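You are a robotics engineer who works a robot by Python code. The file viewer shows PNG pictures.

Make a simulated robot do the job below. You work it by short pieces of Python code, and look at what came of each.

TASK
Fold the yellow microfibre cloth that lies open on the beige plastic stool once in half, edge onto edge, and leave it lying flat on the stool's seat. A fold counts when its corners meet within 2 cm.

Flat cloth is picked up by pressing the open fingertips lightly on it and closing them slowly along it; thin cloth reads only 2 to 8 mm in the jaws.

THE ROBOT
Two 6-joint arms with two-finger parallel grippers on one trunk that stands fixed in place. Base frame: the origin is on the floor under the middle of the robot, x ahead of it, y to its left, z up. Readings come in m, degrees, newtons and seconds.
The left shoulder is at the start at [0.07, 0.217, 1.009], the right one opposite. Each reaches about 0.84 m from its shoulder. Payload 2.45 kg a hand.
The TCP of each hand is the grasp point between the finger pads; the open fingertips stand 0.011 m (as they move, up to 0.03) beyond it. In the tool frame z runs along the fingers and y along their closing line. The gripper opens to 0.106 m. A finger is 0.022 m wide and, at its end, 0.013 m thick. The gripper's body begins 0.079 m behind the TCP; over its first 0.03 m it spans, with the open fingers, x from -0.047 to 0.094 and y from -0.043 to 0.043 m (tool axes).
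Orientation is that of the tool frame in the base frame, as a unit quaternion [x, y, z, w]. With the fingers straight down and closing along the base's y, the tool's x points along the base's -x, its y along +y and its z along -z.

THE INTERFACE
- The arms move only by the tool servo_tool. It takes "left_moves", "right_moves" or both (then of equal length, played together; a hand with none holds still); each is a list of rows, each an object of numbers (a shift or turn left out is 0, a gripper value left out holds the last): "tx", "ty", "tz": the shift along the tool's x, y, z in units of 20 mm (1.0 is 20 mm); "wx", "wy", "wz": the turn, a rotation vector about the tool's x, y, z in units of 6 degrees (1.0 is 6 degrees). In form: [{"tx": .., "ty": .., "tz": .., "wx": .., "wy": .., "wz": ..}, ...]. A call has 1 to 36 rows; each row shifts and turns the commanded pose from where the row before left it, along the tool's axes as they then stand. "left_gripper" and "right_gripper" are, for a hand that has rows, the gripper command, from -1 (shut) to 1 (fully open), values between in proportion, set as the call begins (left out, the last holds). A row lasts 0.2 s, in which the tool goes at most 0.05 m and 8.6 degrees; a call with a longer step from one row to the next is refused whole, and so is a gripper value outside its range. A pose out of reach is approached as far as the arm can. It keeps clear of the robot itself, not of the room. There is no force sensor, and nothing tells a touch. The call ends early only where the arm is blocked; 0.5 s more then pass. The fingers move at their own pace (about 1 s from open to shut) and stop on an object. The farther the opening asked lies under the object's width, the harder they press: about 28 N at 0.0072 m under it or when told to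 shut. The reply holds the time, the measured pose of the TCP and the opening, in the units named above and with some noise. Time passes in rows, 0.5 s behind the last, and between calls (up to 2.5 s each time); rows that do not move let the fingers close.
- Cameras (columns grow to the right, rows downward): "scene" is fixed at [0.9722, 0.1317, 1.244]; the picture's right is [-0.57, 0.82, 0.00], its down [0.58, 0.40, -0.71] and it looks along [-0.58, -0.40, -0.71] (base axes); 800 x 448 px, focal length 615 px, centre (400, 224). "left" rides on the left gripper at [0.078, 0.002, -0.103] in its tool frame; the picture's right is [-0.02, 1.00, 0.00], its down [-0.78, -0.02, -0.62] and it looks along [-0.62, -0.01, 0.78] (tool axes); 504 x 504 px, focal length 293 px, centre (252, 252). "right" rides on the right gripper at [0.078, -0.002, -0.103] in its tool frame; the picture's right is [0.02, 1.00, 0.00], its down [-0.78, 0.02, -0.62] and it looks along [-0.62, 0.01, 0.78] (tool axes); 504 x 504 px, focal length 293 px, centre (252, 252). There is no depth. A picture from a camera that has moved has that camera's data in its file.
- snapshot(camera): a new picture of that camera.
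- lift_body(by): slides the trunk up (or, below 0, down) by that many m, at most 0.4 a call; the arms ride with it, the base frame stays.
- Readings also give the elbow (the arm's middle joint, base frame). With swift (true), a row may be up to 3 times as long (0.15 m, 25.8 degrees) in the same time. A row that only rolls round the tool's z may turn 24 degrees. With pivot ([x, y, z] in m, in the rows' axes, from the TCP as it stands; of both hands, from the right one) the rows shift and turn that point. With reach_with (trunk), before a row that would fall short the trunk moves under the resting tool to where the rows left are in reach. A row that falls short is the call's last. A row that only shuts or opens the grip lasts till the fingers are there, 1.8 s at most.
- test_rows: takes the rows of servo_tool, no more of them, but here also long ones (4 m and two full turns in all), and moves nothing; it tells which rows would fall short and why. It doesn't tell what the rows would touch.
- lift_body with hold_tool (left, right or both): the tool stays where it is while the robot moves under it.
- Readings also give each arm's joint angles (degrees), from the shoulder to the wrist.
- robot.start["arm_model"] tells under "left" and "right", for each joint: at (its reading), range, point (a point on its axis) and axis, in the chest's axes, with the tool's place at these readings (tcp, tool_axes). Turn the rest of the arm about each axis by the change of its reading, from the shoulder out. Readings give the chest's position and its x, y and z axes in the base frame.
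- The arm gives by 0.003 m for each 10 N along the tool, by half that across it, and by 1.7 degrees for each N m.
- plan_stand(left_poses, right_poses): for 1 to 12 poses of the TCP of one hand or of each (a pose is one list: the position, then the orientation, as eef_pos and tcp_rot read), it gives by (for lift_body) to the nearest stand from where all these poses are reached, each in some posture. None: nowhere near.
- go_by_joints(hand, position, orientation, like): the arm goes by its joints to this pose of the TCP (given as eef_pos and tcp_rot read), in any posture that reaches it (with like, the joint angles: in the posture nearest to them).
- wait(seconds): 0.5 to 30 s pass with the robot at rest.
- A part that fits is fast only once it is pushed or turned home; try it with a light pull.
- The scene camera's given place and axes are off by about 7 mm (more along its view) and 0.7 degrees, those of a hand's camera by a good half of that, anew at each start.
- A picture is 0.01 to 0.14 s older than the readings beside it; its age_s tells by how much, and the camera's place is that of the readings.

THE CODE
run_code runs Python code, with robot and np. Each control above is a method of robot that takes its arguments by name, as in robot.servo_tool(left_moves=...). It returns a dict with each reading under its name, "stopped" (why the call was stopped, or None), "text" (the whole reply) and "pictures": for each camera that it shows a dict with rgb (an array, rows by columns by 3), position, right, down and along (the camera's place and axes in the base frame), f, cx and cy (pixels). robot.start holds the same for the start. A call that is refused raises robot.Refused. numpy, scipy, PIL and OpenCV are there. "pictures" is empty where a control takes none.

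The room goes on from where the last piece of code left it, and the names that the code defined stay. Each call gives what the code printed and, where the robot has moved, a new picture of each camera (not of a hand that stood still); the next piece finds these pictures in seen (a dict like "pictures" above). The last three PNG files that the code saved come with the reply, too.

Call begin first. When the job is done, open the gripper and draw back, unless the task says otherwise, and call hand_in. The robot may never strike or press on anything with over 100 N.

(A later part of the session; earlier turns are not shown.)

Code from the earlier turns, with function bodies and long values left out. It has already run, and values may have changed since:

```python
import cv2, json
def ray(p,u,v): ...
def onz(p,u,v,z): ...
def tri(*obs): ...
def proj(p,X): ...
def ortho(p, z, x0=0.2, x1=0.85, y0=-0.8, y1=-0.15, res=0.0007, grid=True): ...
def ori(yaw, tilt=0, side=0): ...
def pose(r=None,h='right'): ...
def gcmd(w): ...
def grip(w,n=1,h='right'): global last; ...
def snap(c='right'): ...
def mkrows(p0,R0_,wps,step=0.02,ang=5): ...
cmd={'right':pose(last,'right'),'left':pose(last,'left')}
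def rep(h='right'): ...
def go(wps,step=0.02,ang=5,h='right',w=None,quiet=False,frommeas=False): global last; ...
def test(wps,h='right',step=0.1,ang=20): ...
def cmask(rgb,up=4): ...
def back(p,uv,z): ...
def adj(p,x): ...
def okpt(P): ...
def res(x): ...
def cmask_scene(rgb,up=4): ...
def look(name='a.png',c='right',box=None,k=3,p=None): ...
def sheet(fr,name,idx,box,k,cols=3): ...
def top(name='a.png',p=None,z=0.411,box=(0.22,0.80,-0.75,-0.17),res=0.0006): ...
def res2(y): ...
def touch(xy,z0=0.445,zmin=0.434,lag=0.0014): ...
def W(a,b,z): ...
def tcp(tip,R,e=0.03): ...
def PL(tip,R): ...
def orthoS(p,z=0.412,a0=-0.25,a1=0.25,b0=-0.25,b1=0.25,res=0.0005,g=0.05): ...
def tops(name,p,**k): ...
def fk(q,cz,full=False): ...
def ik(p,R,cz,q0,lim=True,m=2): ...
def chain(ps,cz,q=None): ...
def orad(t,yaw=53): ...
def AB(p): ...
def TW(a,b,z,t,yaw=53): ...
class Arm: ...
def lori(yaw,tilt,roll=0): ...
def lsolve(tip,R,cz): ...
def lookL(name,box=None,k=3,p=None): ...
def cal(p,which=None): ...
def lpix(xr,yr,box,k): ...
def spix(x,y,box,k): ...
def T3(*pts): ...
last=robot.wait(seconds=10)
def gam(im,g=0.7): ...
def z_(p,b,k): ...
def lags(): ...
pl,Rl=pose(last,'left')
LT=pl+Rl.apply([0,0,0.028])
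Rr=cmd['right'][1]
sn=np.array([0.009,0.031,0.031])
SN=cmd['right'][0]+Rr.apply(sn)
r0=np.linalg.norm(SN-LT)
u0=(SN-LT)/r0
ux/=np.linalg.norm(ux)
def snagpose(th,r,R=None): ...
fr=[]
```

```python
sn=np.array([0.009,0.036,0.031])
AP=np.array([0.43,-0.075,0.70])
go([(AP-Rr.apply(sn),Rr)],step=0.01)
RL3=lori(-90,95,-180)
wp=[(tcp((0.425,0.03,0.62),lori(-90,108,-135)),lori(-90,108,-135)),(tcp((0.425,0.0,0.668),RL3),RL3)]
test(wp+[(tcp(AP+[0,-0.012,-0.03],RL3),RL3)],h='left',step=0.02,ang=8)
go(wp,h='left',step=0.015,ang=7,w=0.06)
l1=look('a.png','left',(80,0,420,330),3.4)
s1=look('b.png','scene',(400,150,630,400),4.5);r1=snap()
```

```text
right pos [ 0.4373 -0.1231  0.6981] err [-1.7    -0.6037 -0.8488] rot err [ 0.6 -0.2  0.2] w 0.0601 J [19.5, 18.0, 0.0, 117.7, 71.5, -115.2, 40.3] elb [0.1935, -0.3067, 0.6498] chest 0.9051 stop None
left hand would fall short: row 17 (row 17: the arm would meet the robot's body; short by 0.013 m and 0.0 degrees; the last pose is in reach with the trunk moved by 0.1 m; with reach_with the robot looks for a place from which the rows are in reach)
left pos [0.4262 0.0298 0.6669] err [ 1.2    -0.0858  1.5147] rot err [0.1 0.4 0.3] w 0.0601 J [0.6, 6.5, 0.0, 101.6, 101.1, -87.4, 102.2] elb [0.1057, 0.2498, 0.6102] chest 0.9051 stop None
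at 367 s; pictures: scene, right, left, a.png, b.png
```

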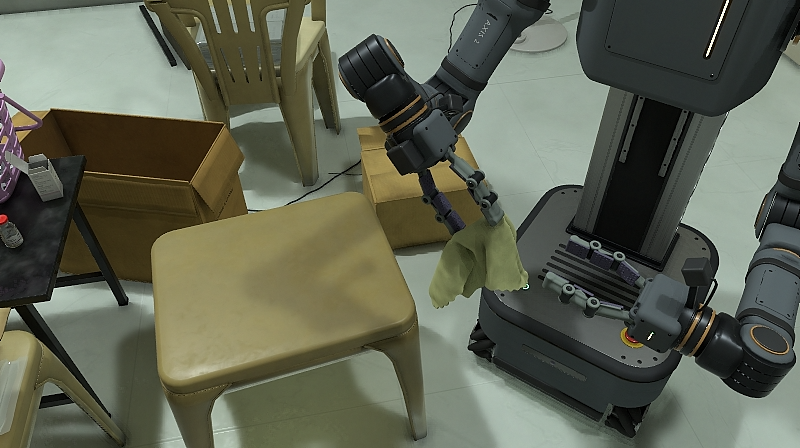

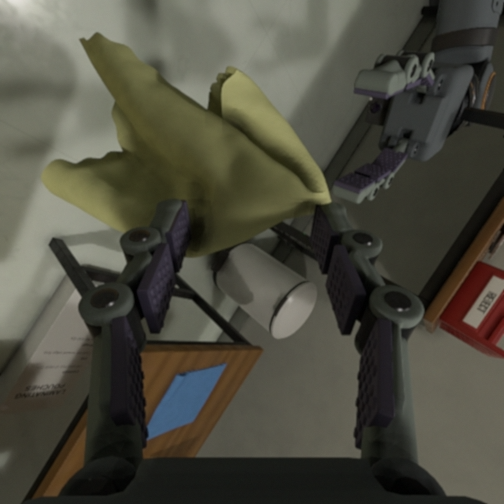

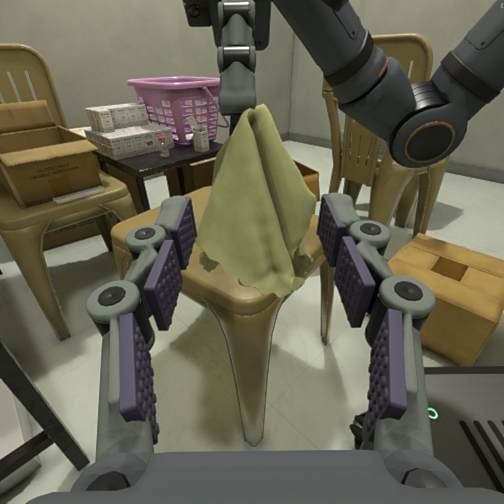

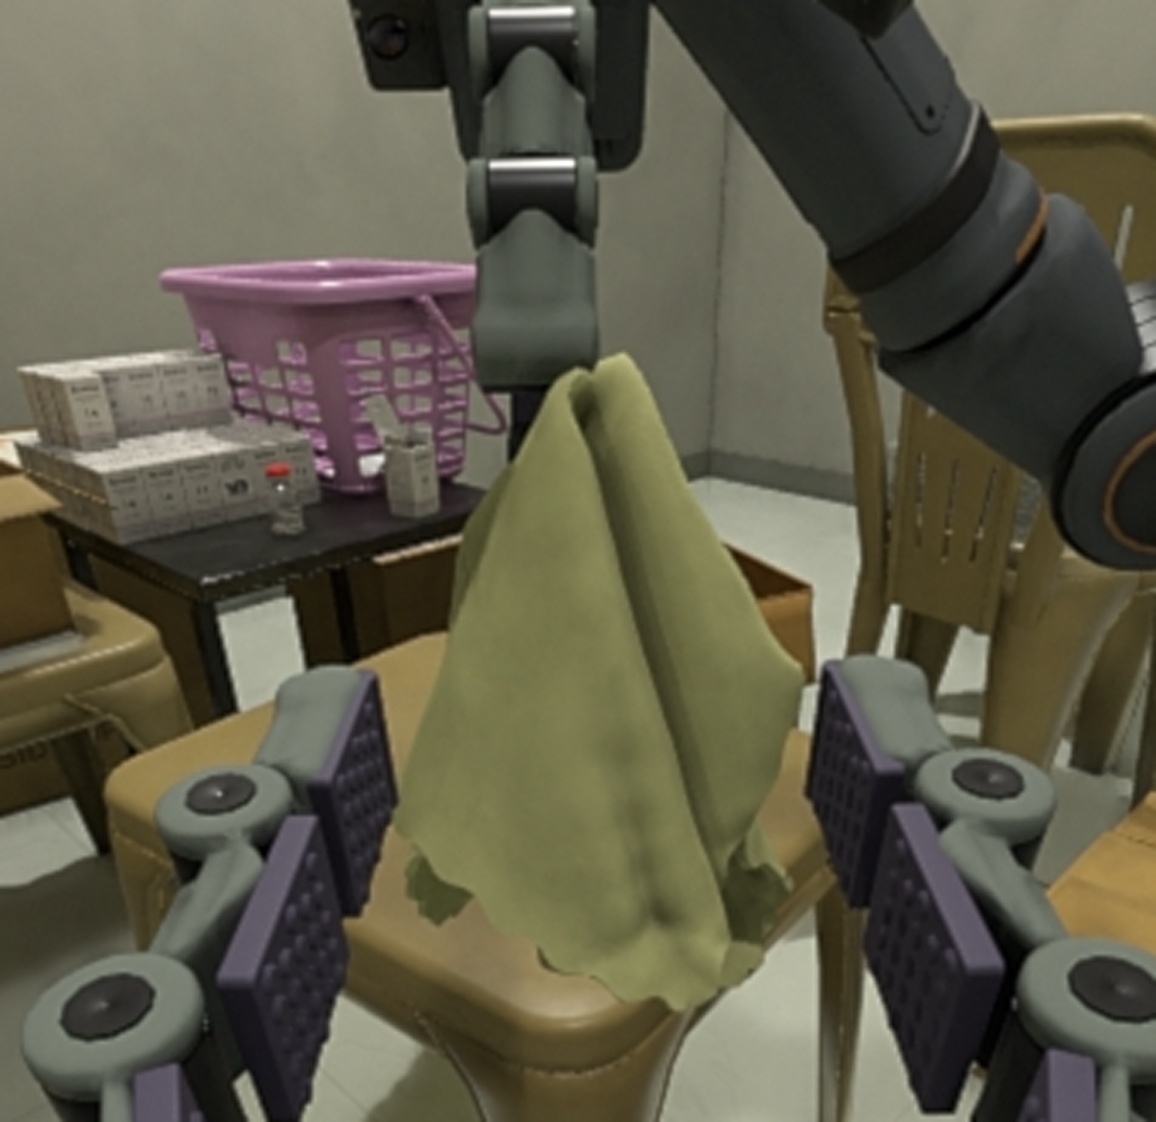

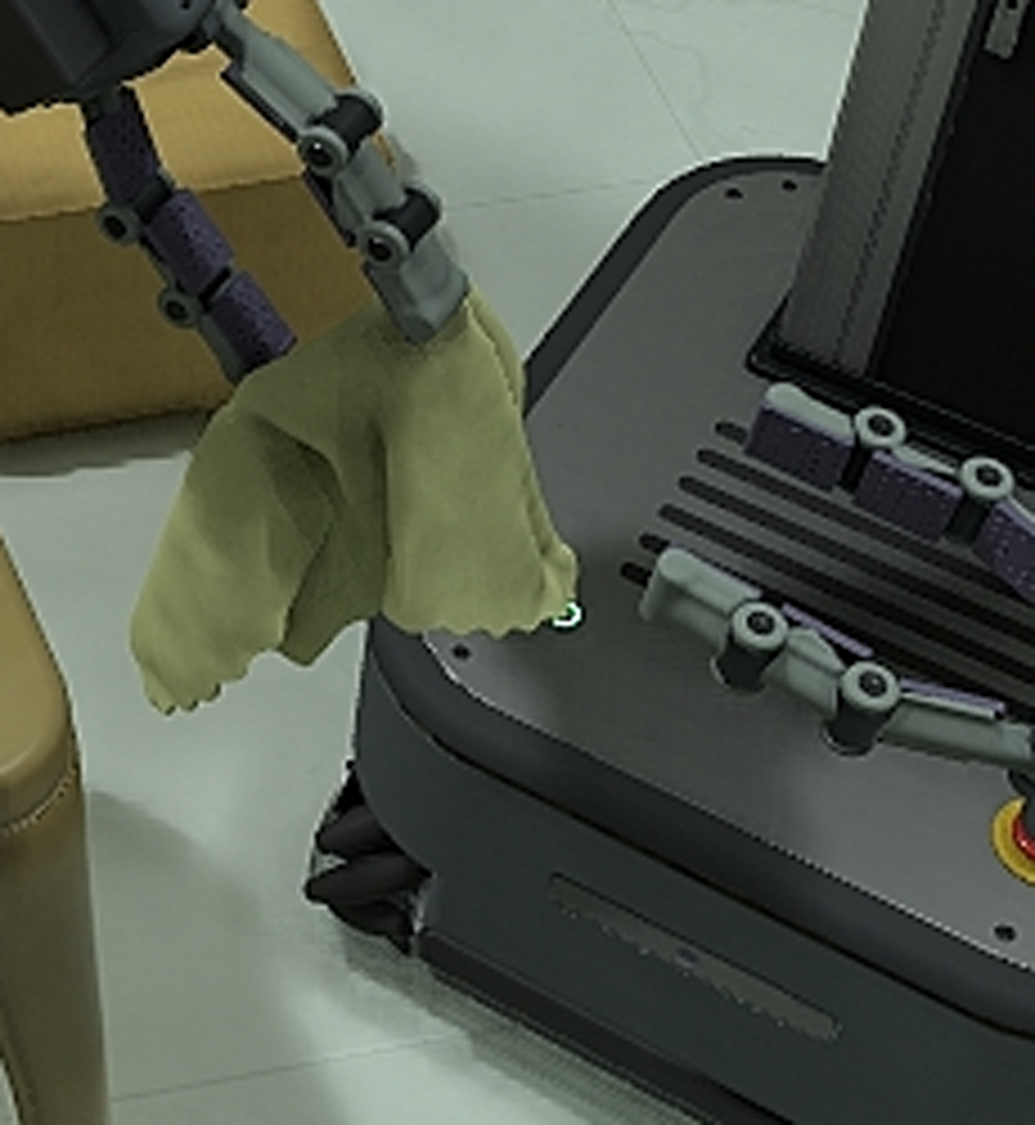

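```python
last=robot.lift_body(by=0.09,hold_tool='both');rep();rep('left')
cmd['right']=(pose()[0],Rr);cmd['left']=(pose(last,'left')[0],RL3)
AP=cmd['right'][0]+Rr.apply(sn);print(AP)
wp=[(tcp(AP+[-0.003,0.02,-0.03],RL3),RL3),(tcp(AP+[-0.003,-0.014,-0.03],RL3),RL3)]
test(wp,h='left',step=0.01,ang=8)
go(wp,h='left',step=0.01,w=0.056)
l1=look('a.png','left',(130,60,380,310),4)
s1=look('b.png','scene',(420,160,600,330),6);r1=snap()
```

```text
right pos [ 0.4388 -0.1224  0.6986] err [-0.2     0.0963 -0.3488] rot err [ 0.6 -0.2  0.2] w 0.0601 J [9.5, 15.1, 0.0, 112.6, 62.4, -108.1, 26.3] elb [0.1481, -0.2954, 0.7165] chest 0.9937 stop None
left pos [0.4279 0.0282 0.665 ] err [ 2.9    -1.6858 -0.3853] rot err [0.1 0.3 0.3] w 0.0601 J [1.0, 4.8, 0.0, 85.2, 99.6, -90.5, 86.4] elb [0.1068, 0.2401, 0.699] chest 0.9937 stop None
[ 0.4298 -0.0749  0.6997]
every row is in reach
left pos [ 0.4256 -0.0579  0.6679] err [-1.2     1.1179  0.8635] rot err [0.2 0.4 0.2] w 0.0561 J [0.7, -9.4, 0.0, 85.4, 85.5, -89.3, 86.4] elb [0.1039, 0.1657, 0.7016] chest 0.9938 stop None
at 372 s; pictures: scene, left, a.png, b.png
```

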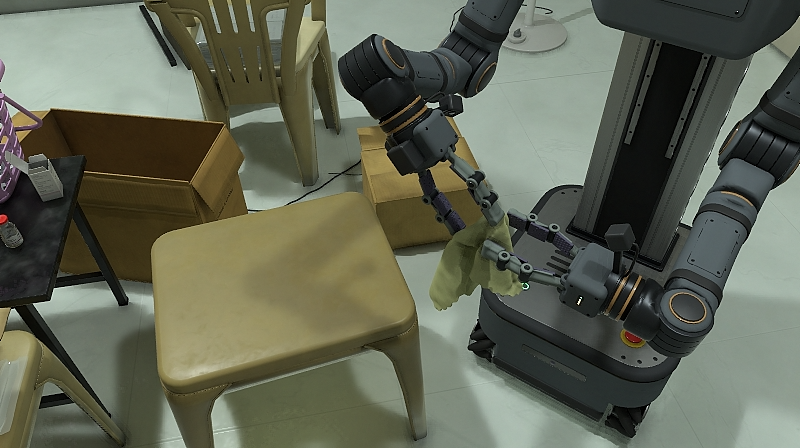

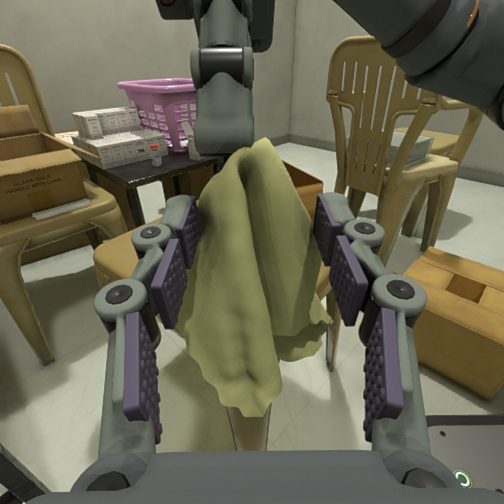

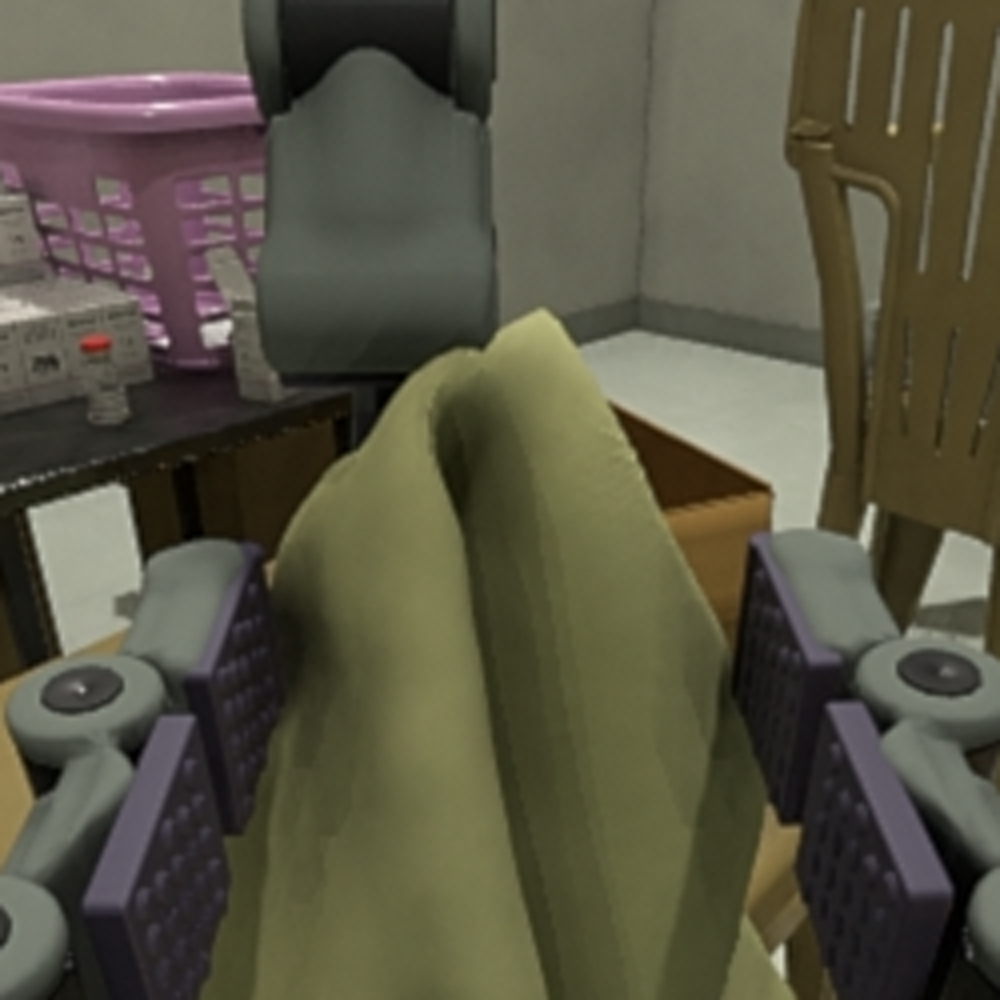

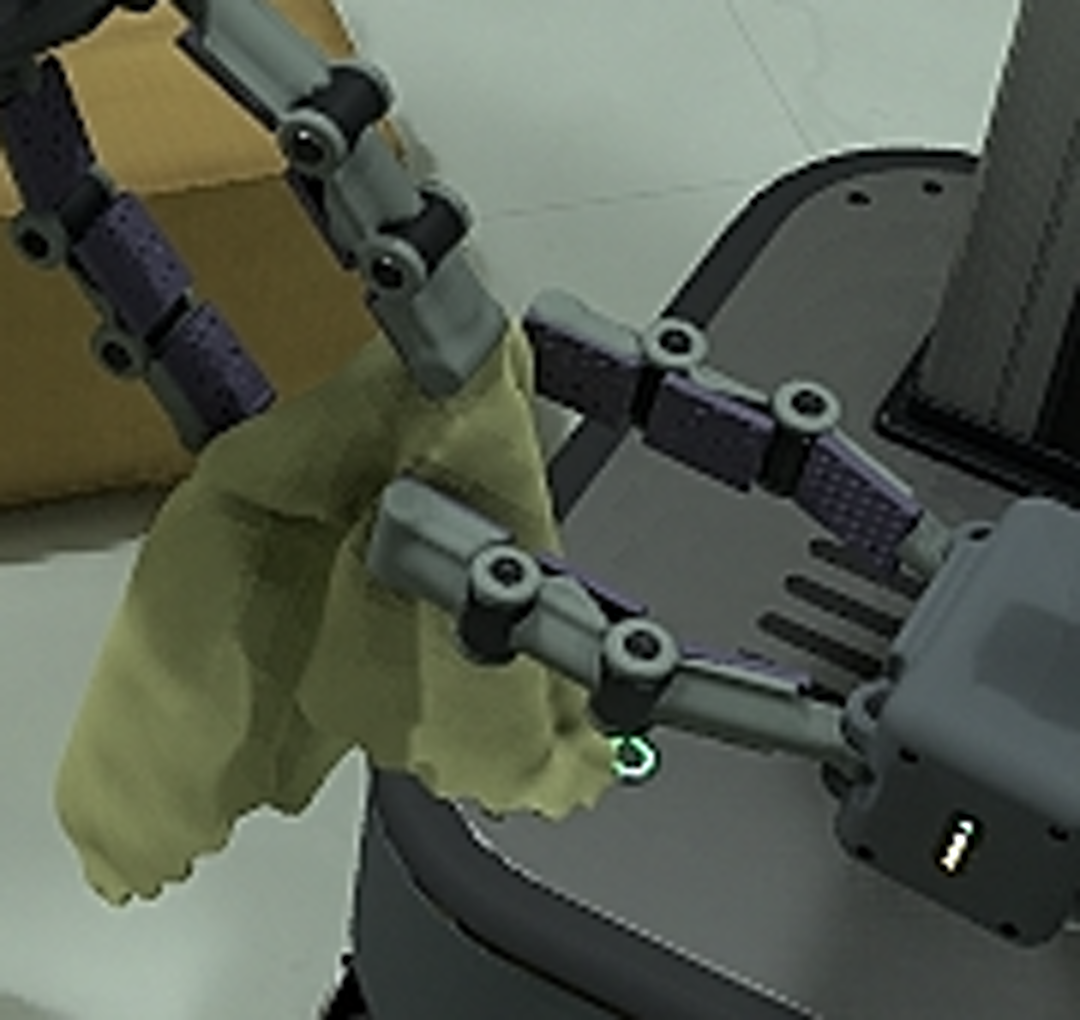

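```python
go([(cmd['right'][0]+np.array([0,0.008,-0.003]),None)],step=0.004)
fr=[]
for w in (0.04,0.028,0.016,0.0):
    grip(w,2,h='left');print(last['left_gripper_width']);fr.append((snap('left'),snap('scene')))
sheet(fr,'a.png',0,(150,90,350,310),3.3,2)
sheet(fr,'b.png',1,(430,180,570,310),5,2)
```

```text
right pos [ 0.4394 -0.1146  0.6952] err [ 0.6 -0.2 -0.4] rot err [ 0.6 -0.2  0.2] w 0.0601 J [9.3, 12.9, 0.0, 112.6, 60.2, -108.7, 25.7] elb [0.1468, -0.2839, 0.713] chest 0.9938 stop None
0.0392
0.0259
0.0164
0.0067
at 379 s; pictures: scene, right, left, a.png, b.png
```

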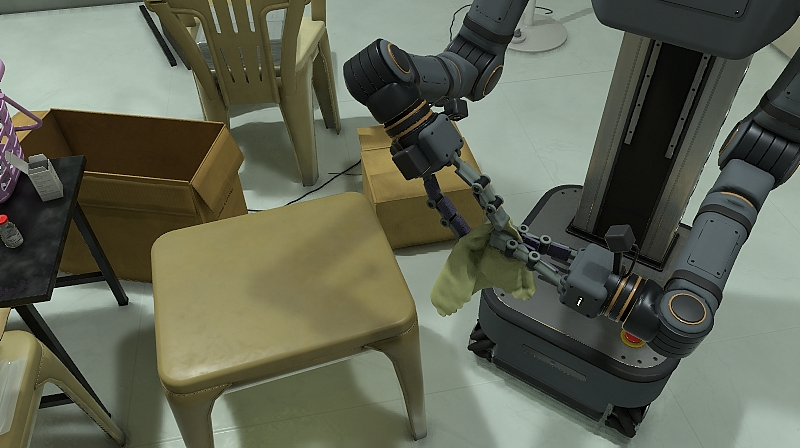

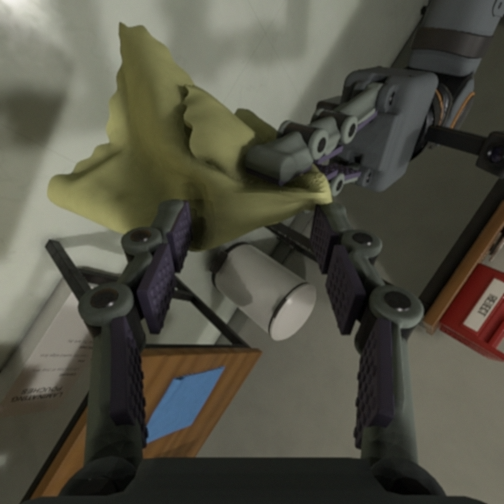

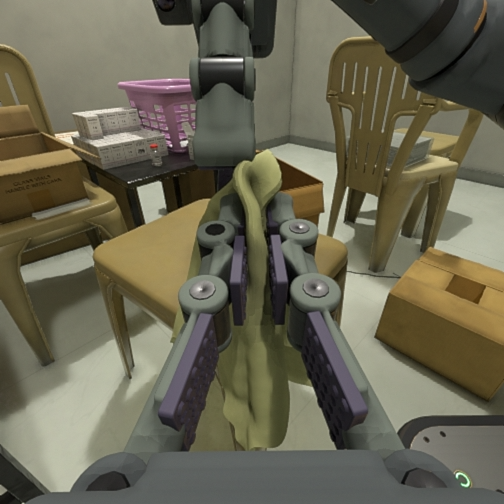

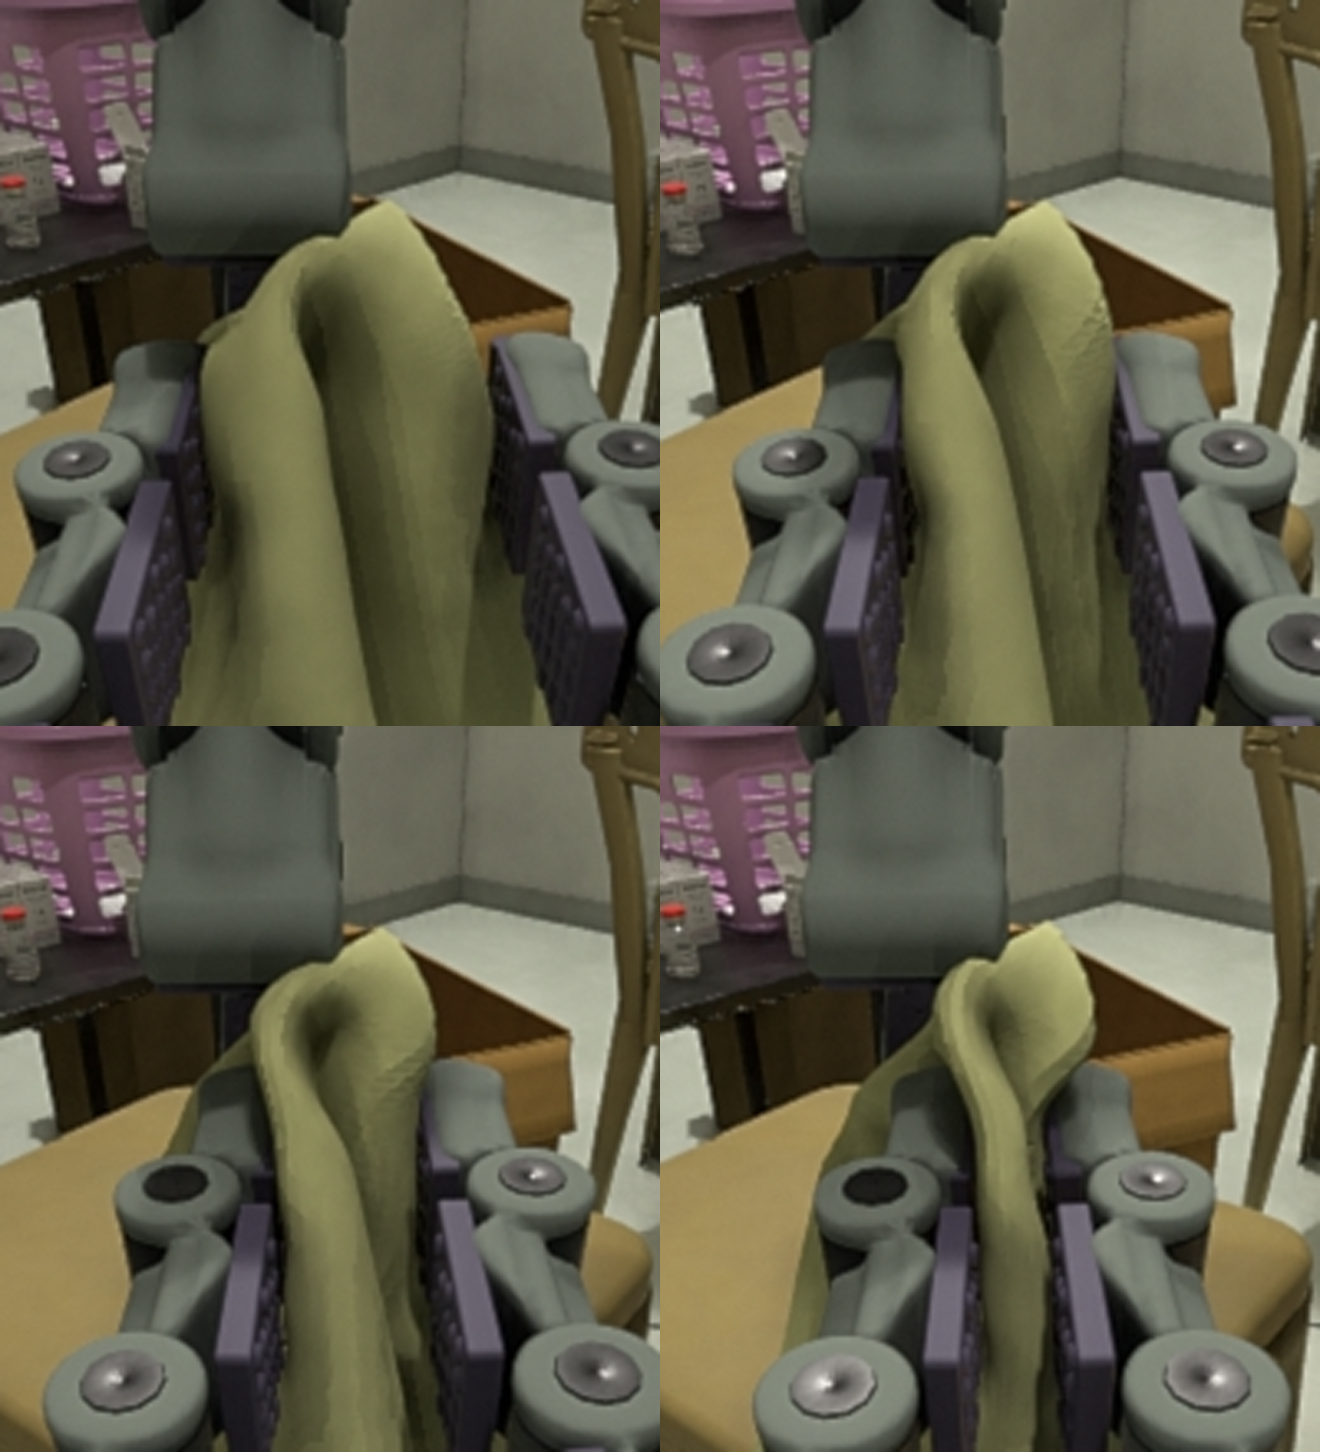

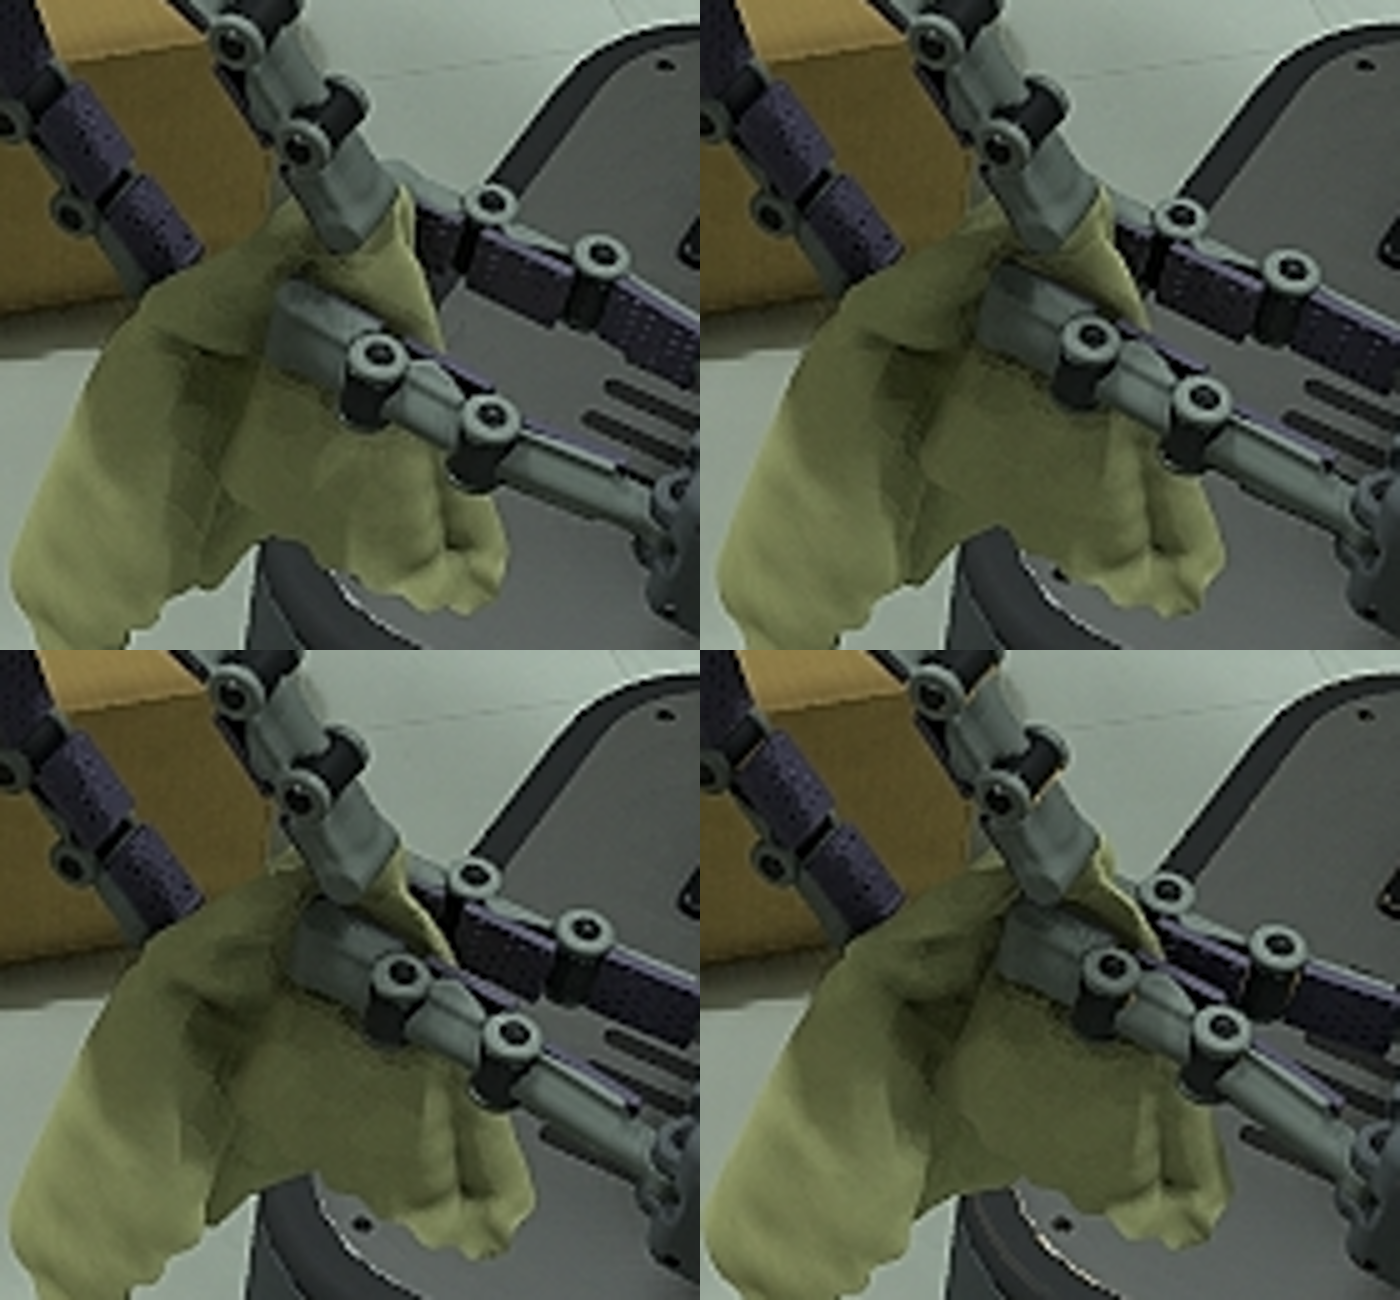

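```python
dv=np.array([0,-0.6,0.8]);L0=pose(last,'left')[0];P=cmd['right'][0].copy();R0p=P-pose()[0];fr=[];mx=0
for i in range(12):
    P=P+dv*0.003
    go([(P,None)],quiet=True)
    lagR=(P-pose()[0]-R0p)@dv*1000;lagL=(pose(last,'left')[0]-L0)@dv*1000
    print(i,round(lagR,1),round(lagL,1),last['left_gripper_width'],last['right_gripper_width'],last['stopped'])
    fr.append((snap('left'),snap('scene')))
    if lagR>7 or lagR<mx-3.5: break
    mx=max(mx,lagR)
sheet(fr[-6:],'a.png',0,(170,50,330,250),3,3)
sheet(fr[-6:],'b.png',1,(420,160,560,300),3.4,3)
```

```text
0 1.3 0.5 0.0067 0.0601 None
1 2.5 0.7 0.0067 0.0593 None
2 1.4 1.1 0.0067 0.0593 None
3 2.4 1.6 0.0067 0.0592 None
4 2.8 2.6 0.0067 0.0592 None
5 4.6 3.1 0.0067 0.0591 None
6 3.9 3.7 0.0067 0.0591 None
7 5.0 4.8 0.0067 0.0584 None
8 5.3 5.4 0.0067 0.0584 None
9 5.7 6.6 0.0067 0.0579 None
10 6.5 7.6 0.0067 0.0579 None
11 6.3 8.5 0.0067 0.0577 None
at 393 s; pictures: scene, right, left, a.png, b.png
```

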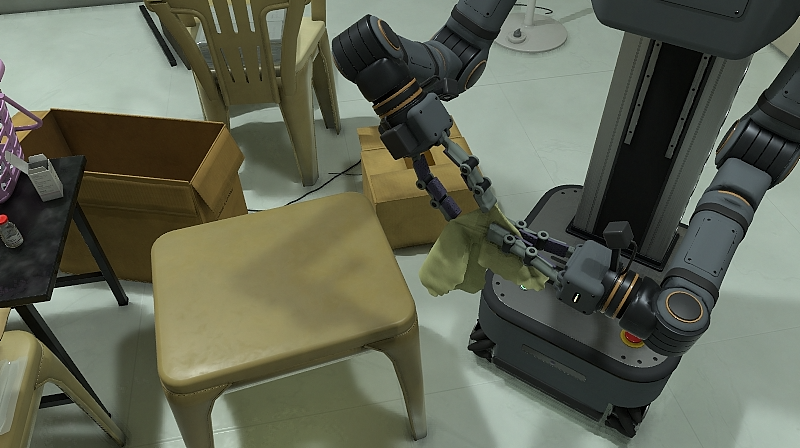

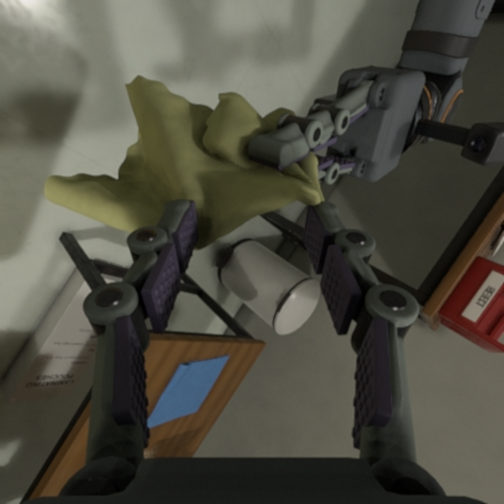

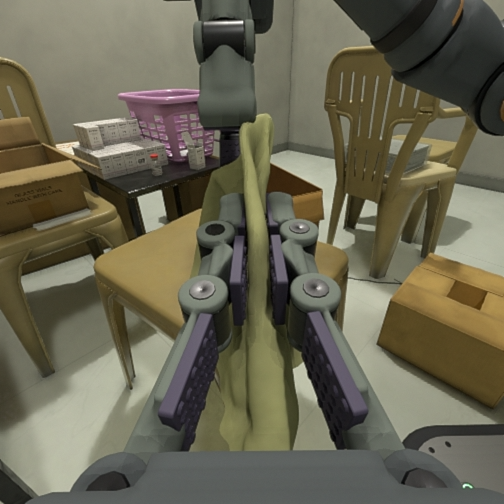

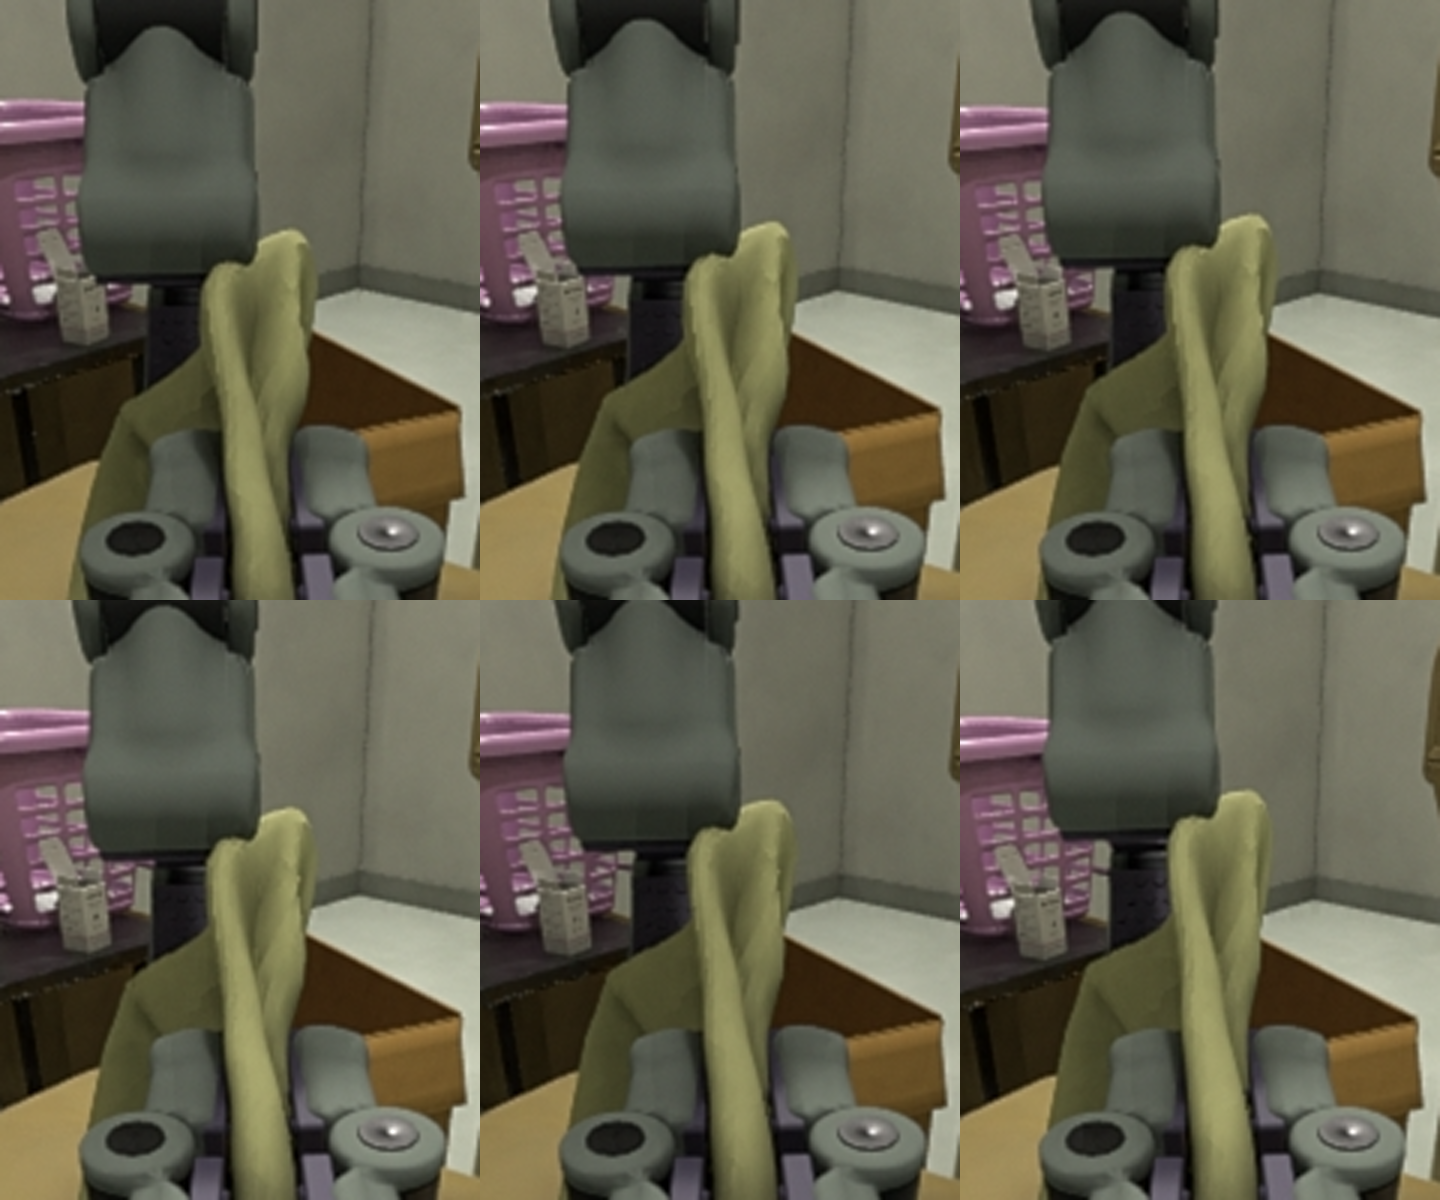

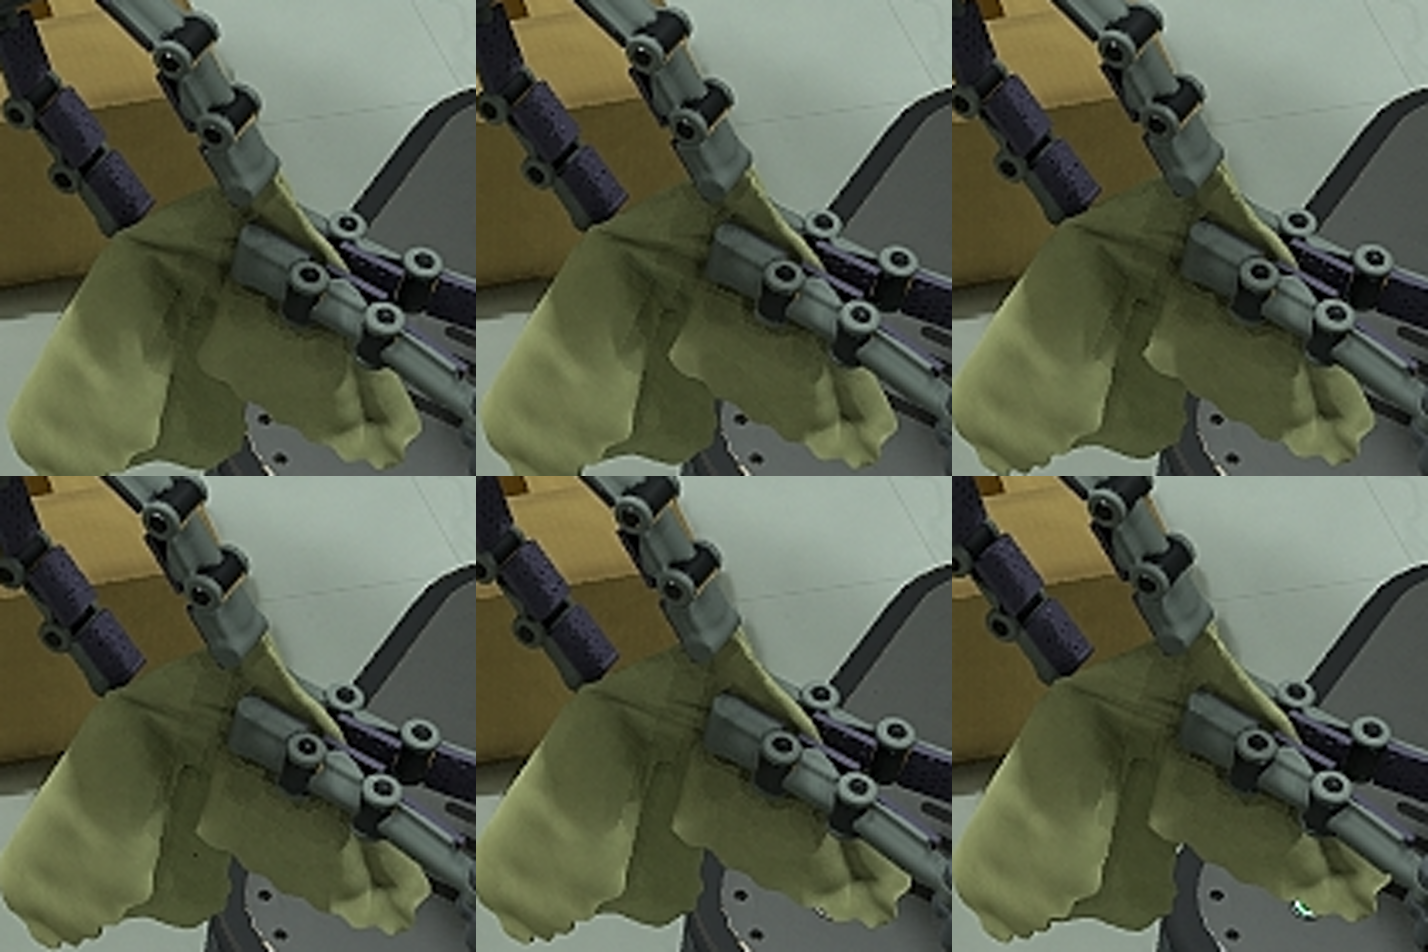

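```python
print(last['text'])
for c in ['scene','left','right']:
    p=robot.snapshot(camera=c)['pictures'][c]
    from PIL import Image
    im=Image.fromarray(p['rgb']); im=im.resize((im.width*2,im.height*2),Image.LANCZOS); im.save(f'n_{c}.png')
```

```text
clock: 392.3
left_eef_pos: [0.4267, -0.0618, 0.6758]
left_tcp_rot: [0.473, -0.473, 0.526, 0.525]
left_gripper_width: 0.0067
left_joint angles: [1.2, -10.1, 0.0, 85.2, 86.0, -89.6, 86.2]
left_elbow: [0.1067, 0.1622, 0.7009]
right_eef_pos: [0.4385, -0.1338, 0.7173]
right_tcp_rot: [0.003, 0.935, 0.354, -0.001]
right_gripper_width: 0.0577
right_joint angles: [11.5, 18.1, 0.0, 114.1, 65.4, -109.7, 30.0]
right_elbow: [0.1551, -0.31, 0.7221]
right joints allow a turn about the tool's z of: [140.0, -200.0]
trunk travel left (down, up): [-0.468, 0.472]
chest position: [0.0024, -0.0003, 0.9938]
chest axes: [[1.0, 0.0, -0.0023], [0.0, 1.0, 0.0007], [0.0023, -0.0007, 1.0]]
at 393 s; pictures: n_scene.png, n_left.png, n_right.png
```

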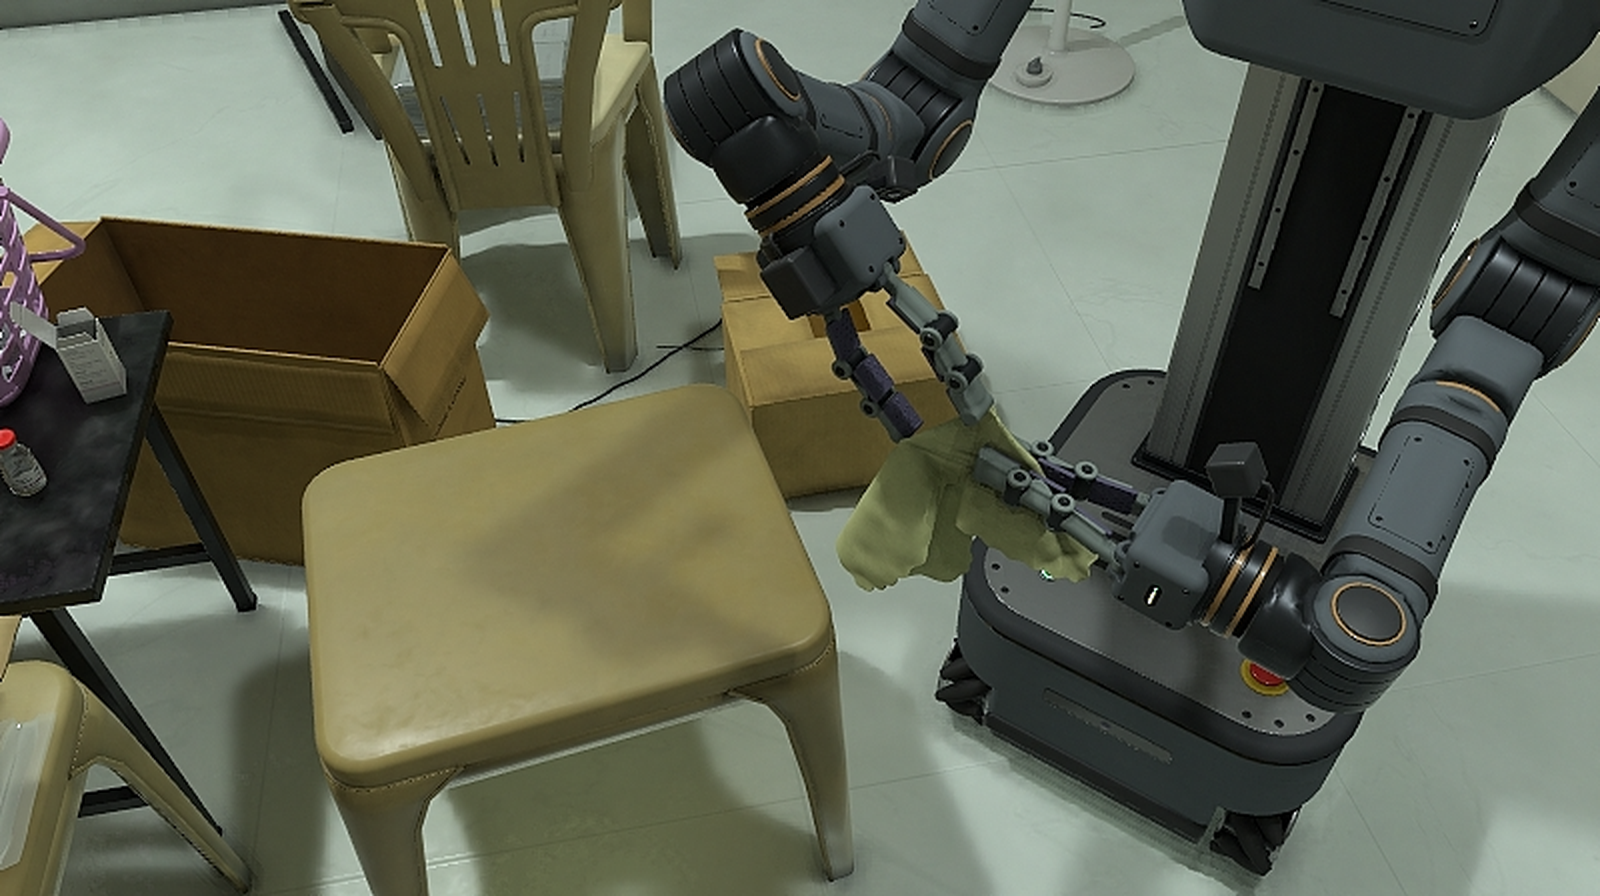

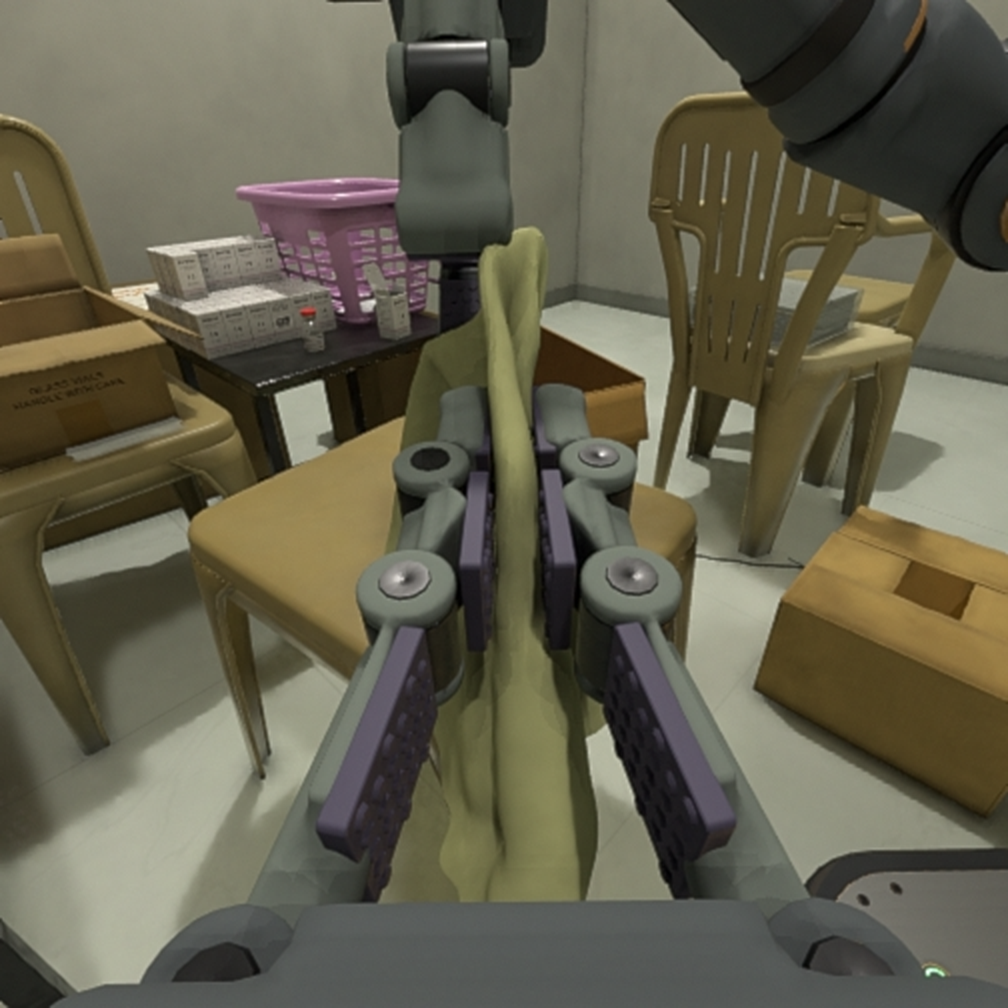

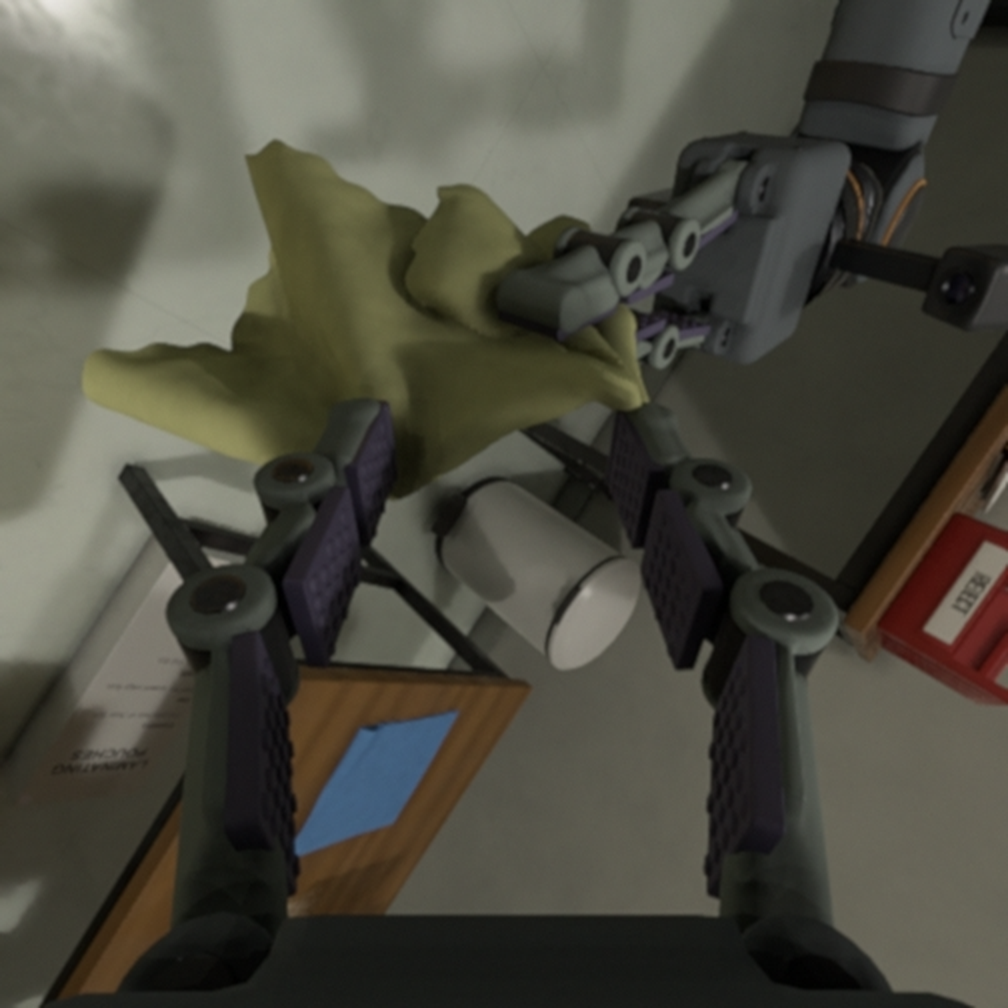

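```python
def tipz(w): return float(np.interp(w,[0,0.045,0.06,0.106],[0.030,0.030,0.0286,0.011]))
def snagpos(p,R,w,side=1): return p+R.apply([0.011*side,side*w/2,tipz(w)])
def tcp_for(S,R,w,side=1): return S-R.apply([0.011*side,side*w/2,tipz(w)])
wR=0.058
Sc=snagpos(cmd['right'][0],Rr,wR); print(Sc, snagpos(*pose(),0.0577))
N=np.array([0.4267,-0.078,0.682])
u0=(Sc-N); Lc=np.linalg.norm(u0); u0/=Lc; print(Lc,u0)
# slacken, narrow the jaws
S1=N+u0*0.02
go([(tcp_for(S1,Rr,wR),Rr)],step=0.01,quiet=True); print(lags())
for w in [0.05,0.04,0.03]:
    go([(tcp_for(S1,Rr,w),Rr)],step=0.01,w=w,quiet=True)
wR=0.03
print(lags(),last['right_gripper_width'],last['left_gripper_width'])
frL=[snap('left')['rgb']];frR=[snap('right')['rgb']]
def cl(fr,box,k,name,cols=3):
    ims=[cv2.resize(f[box[1]:box[3],box[0]:box[2]],None,fx=k,fy=k,interpolation=cv2.INTER_CUBIC) for f in fr]
    while len(ims)%cols: ims.append(np.zeros_like(ims[0]))
    Image.fromarray(np.vstack([np.hstack(ims[i:i+cols]) for i in range(0,len(ims),cols)])).save(name)
for a,L in [(30,0.036),(50,0.04),(70,0.044)]:
    u=u0*np.cos(np.radians(a))+np.array([1,0,0])*np.sin(np.radians(a))
    go([(tcp_for(N+u*L,Rr,wR),Rr)],step=0.005,quiet=True); print(a,L,lags(),last['left_gripper_width'])
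    frL.append(snap('left')['rgb']);frR.append(snap('right')['rgb'])
cl(frL,(120,80,330,260),3.5,'a.png',2); cl(frR,(150,110,360,290),3.5,'b.png',2)
```

```text
[ 0.4278 -0.0952  0.7224] [ 0.4277 -0.093   0.7149]
0.043928744516763374 [ 0.025  -0.3912  0.9199]
(array([0.6, 0.3, 0.9]), array([ 1.5, -0.5, -0.9]))
(array([ 0.1,  0.9, -0.9]), array([ 0. ,  0.1, -1.4])) 0.0298 0.0067
30 0.036 (array([ 3.3, -1.6,  3.3]), array([ 2.7, -1.4,  1. ])) 0.0072
50 0.04 (array([ 5. , -0.4,  3.4]), array([ 5.7, -1.6,  2.3])) 0.0079
70 0.044 (array([5.1, 0.5, 1.9]), array([ 6.8, -2.2,  3. ])) 0.0087
at 402 s; pictures: scene, right, left, a.png, b.png
```

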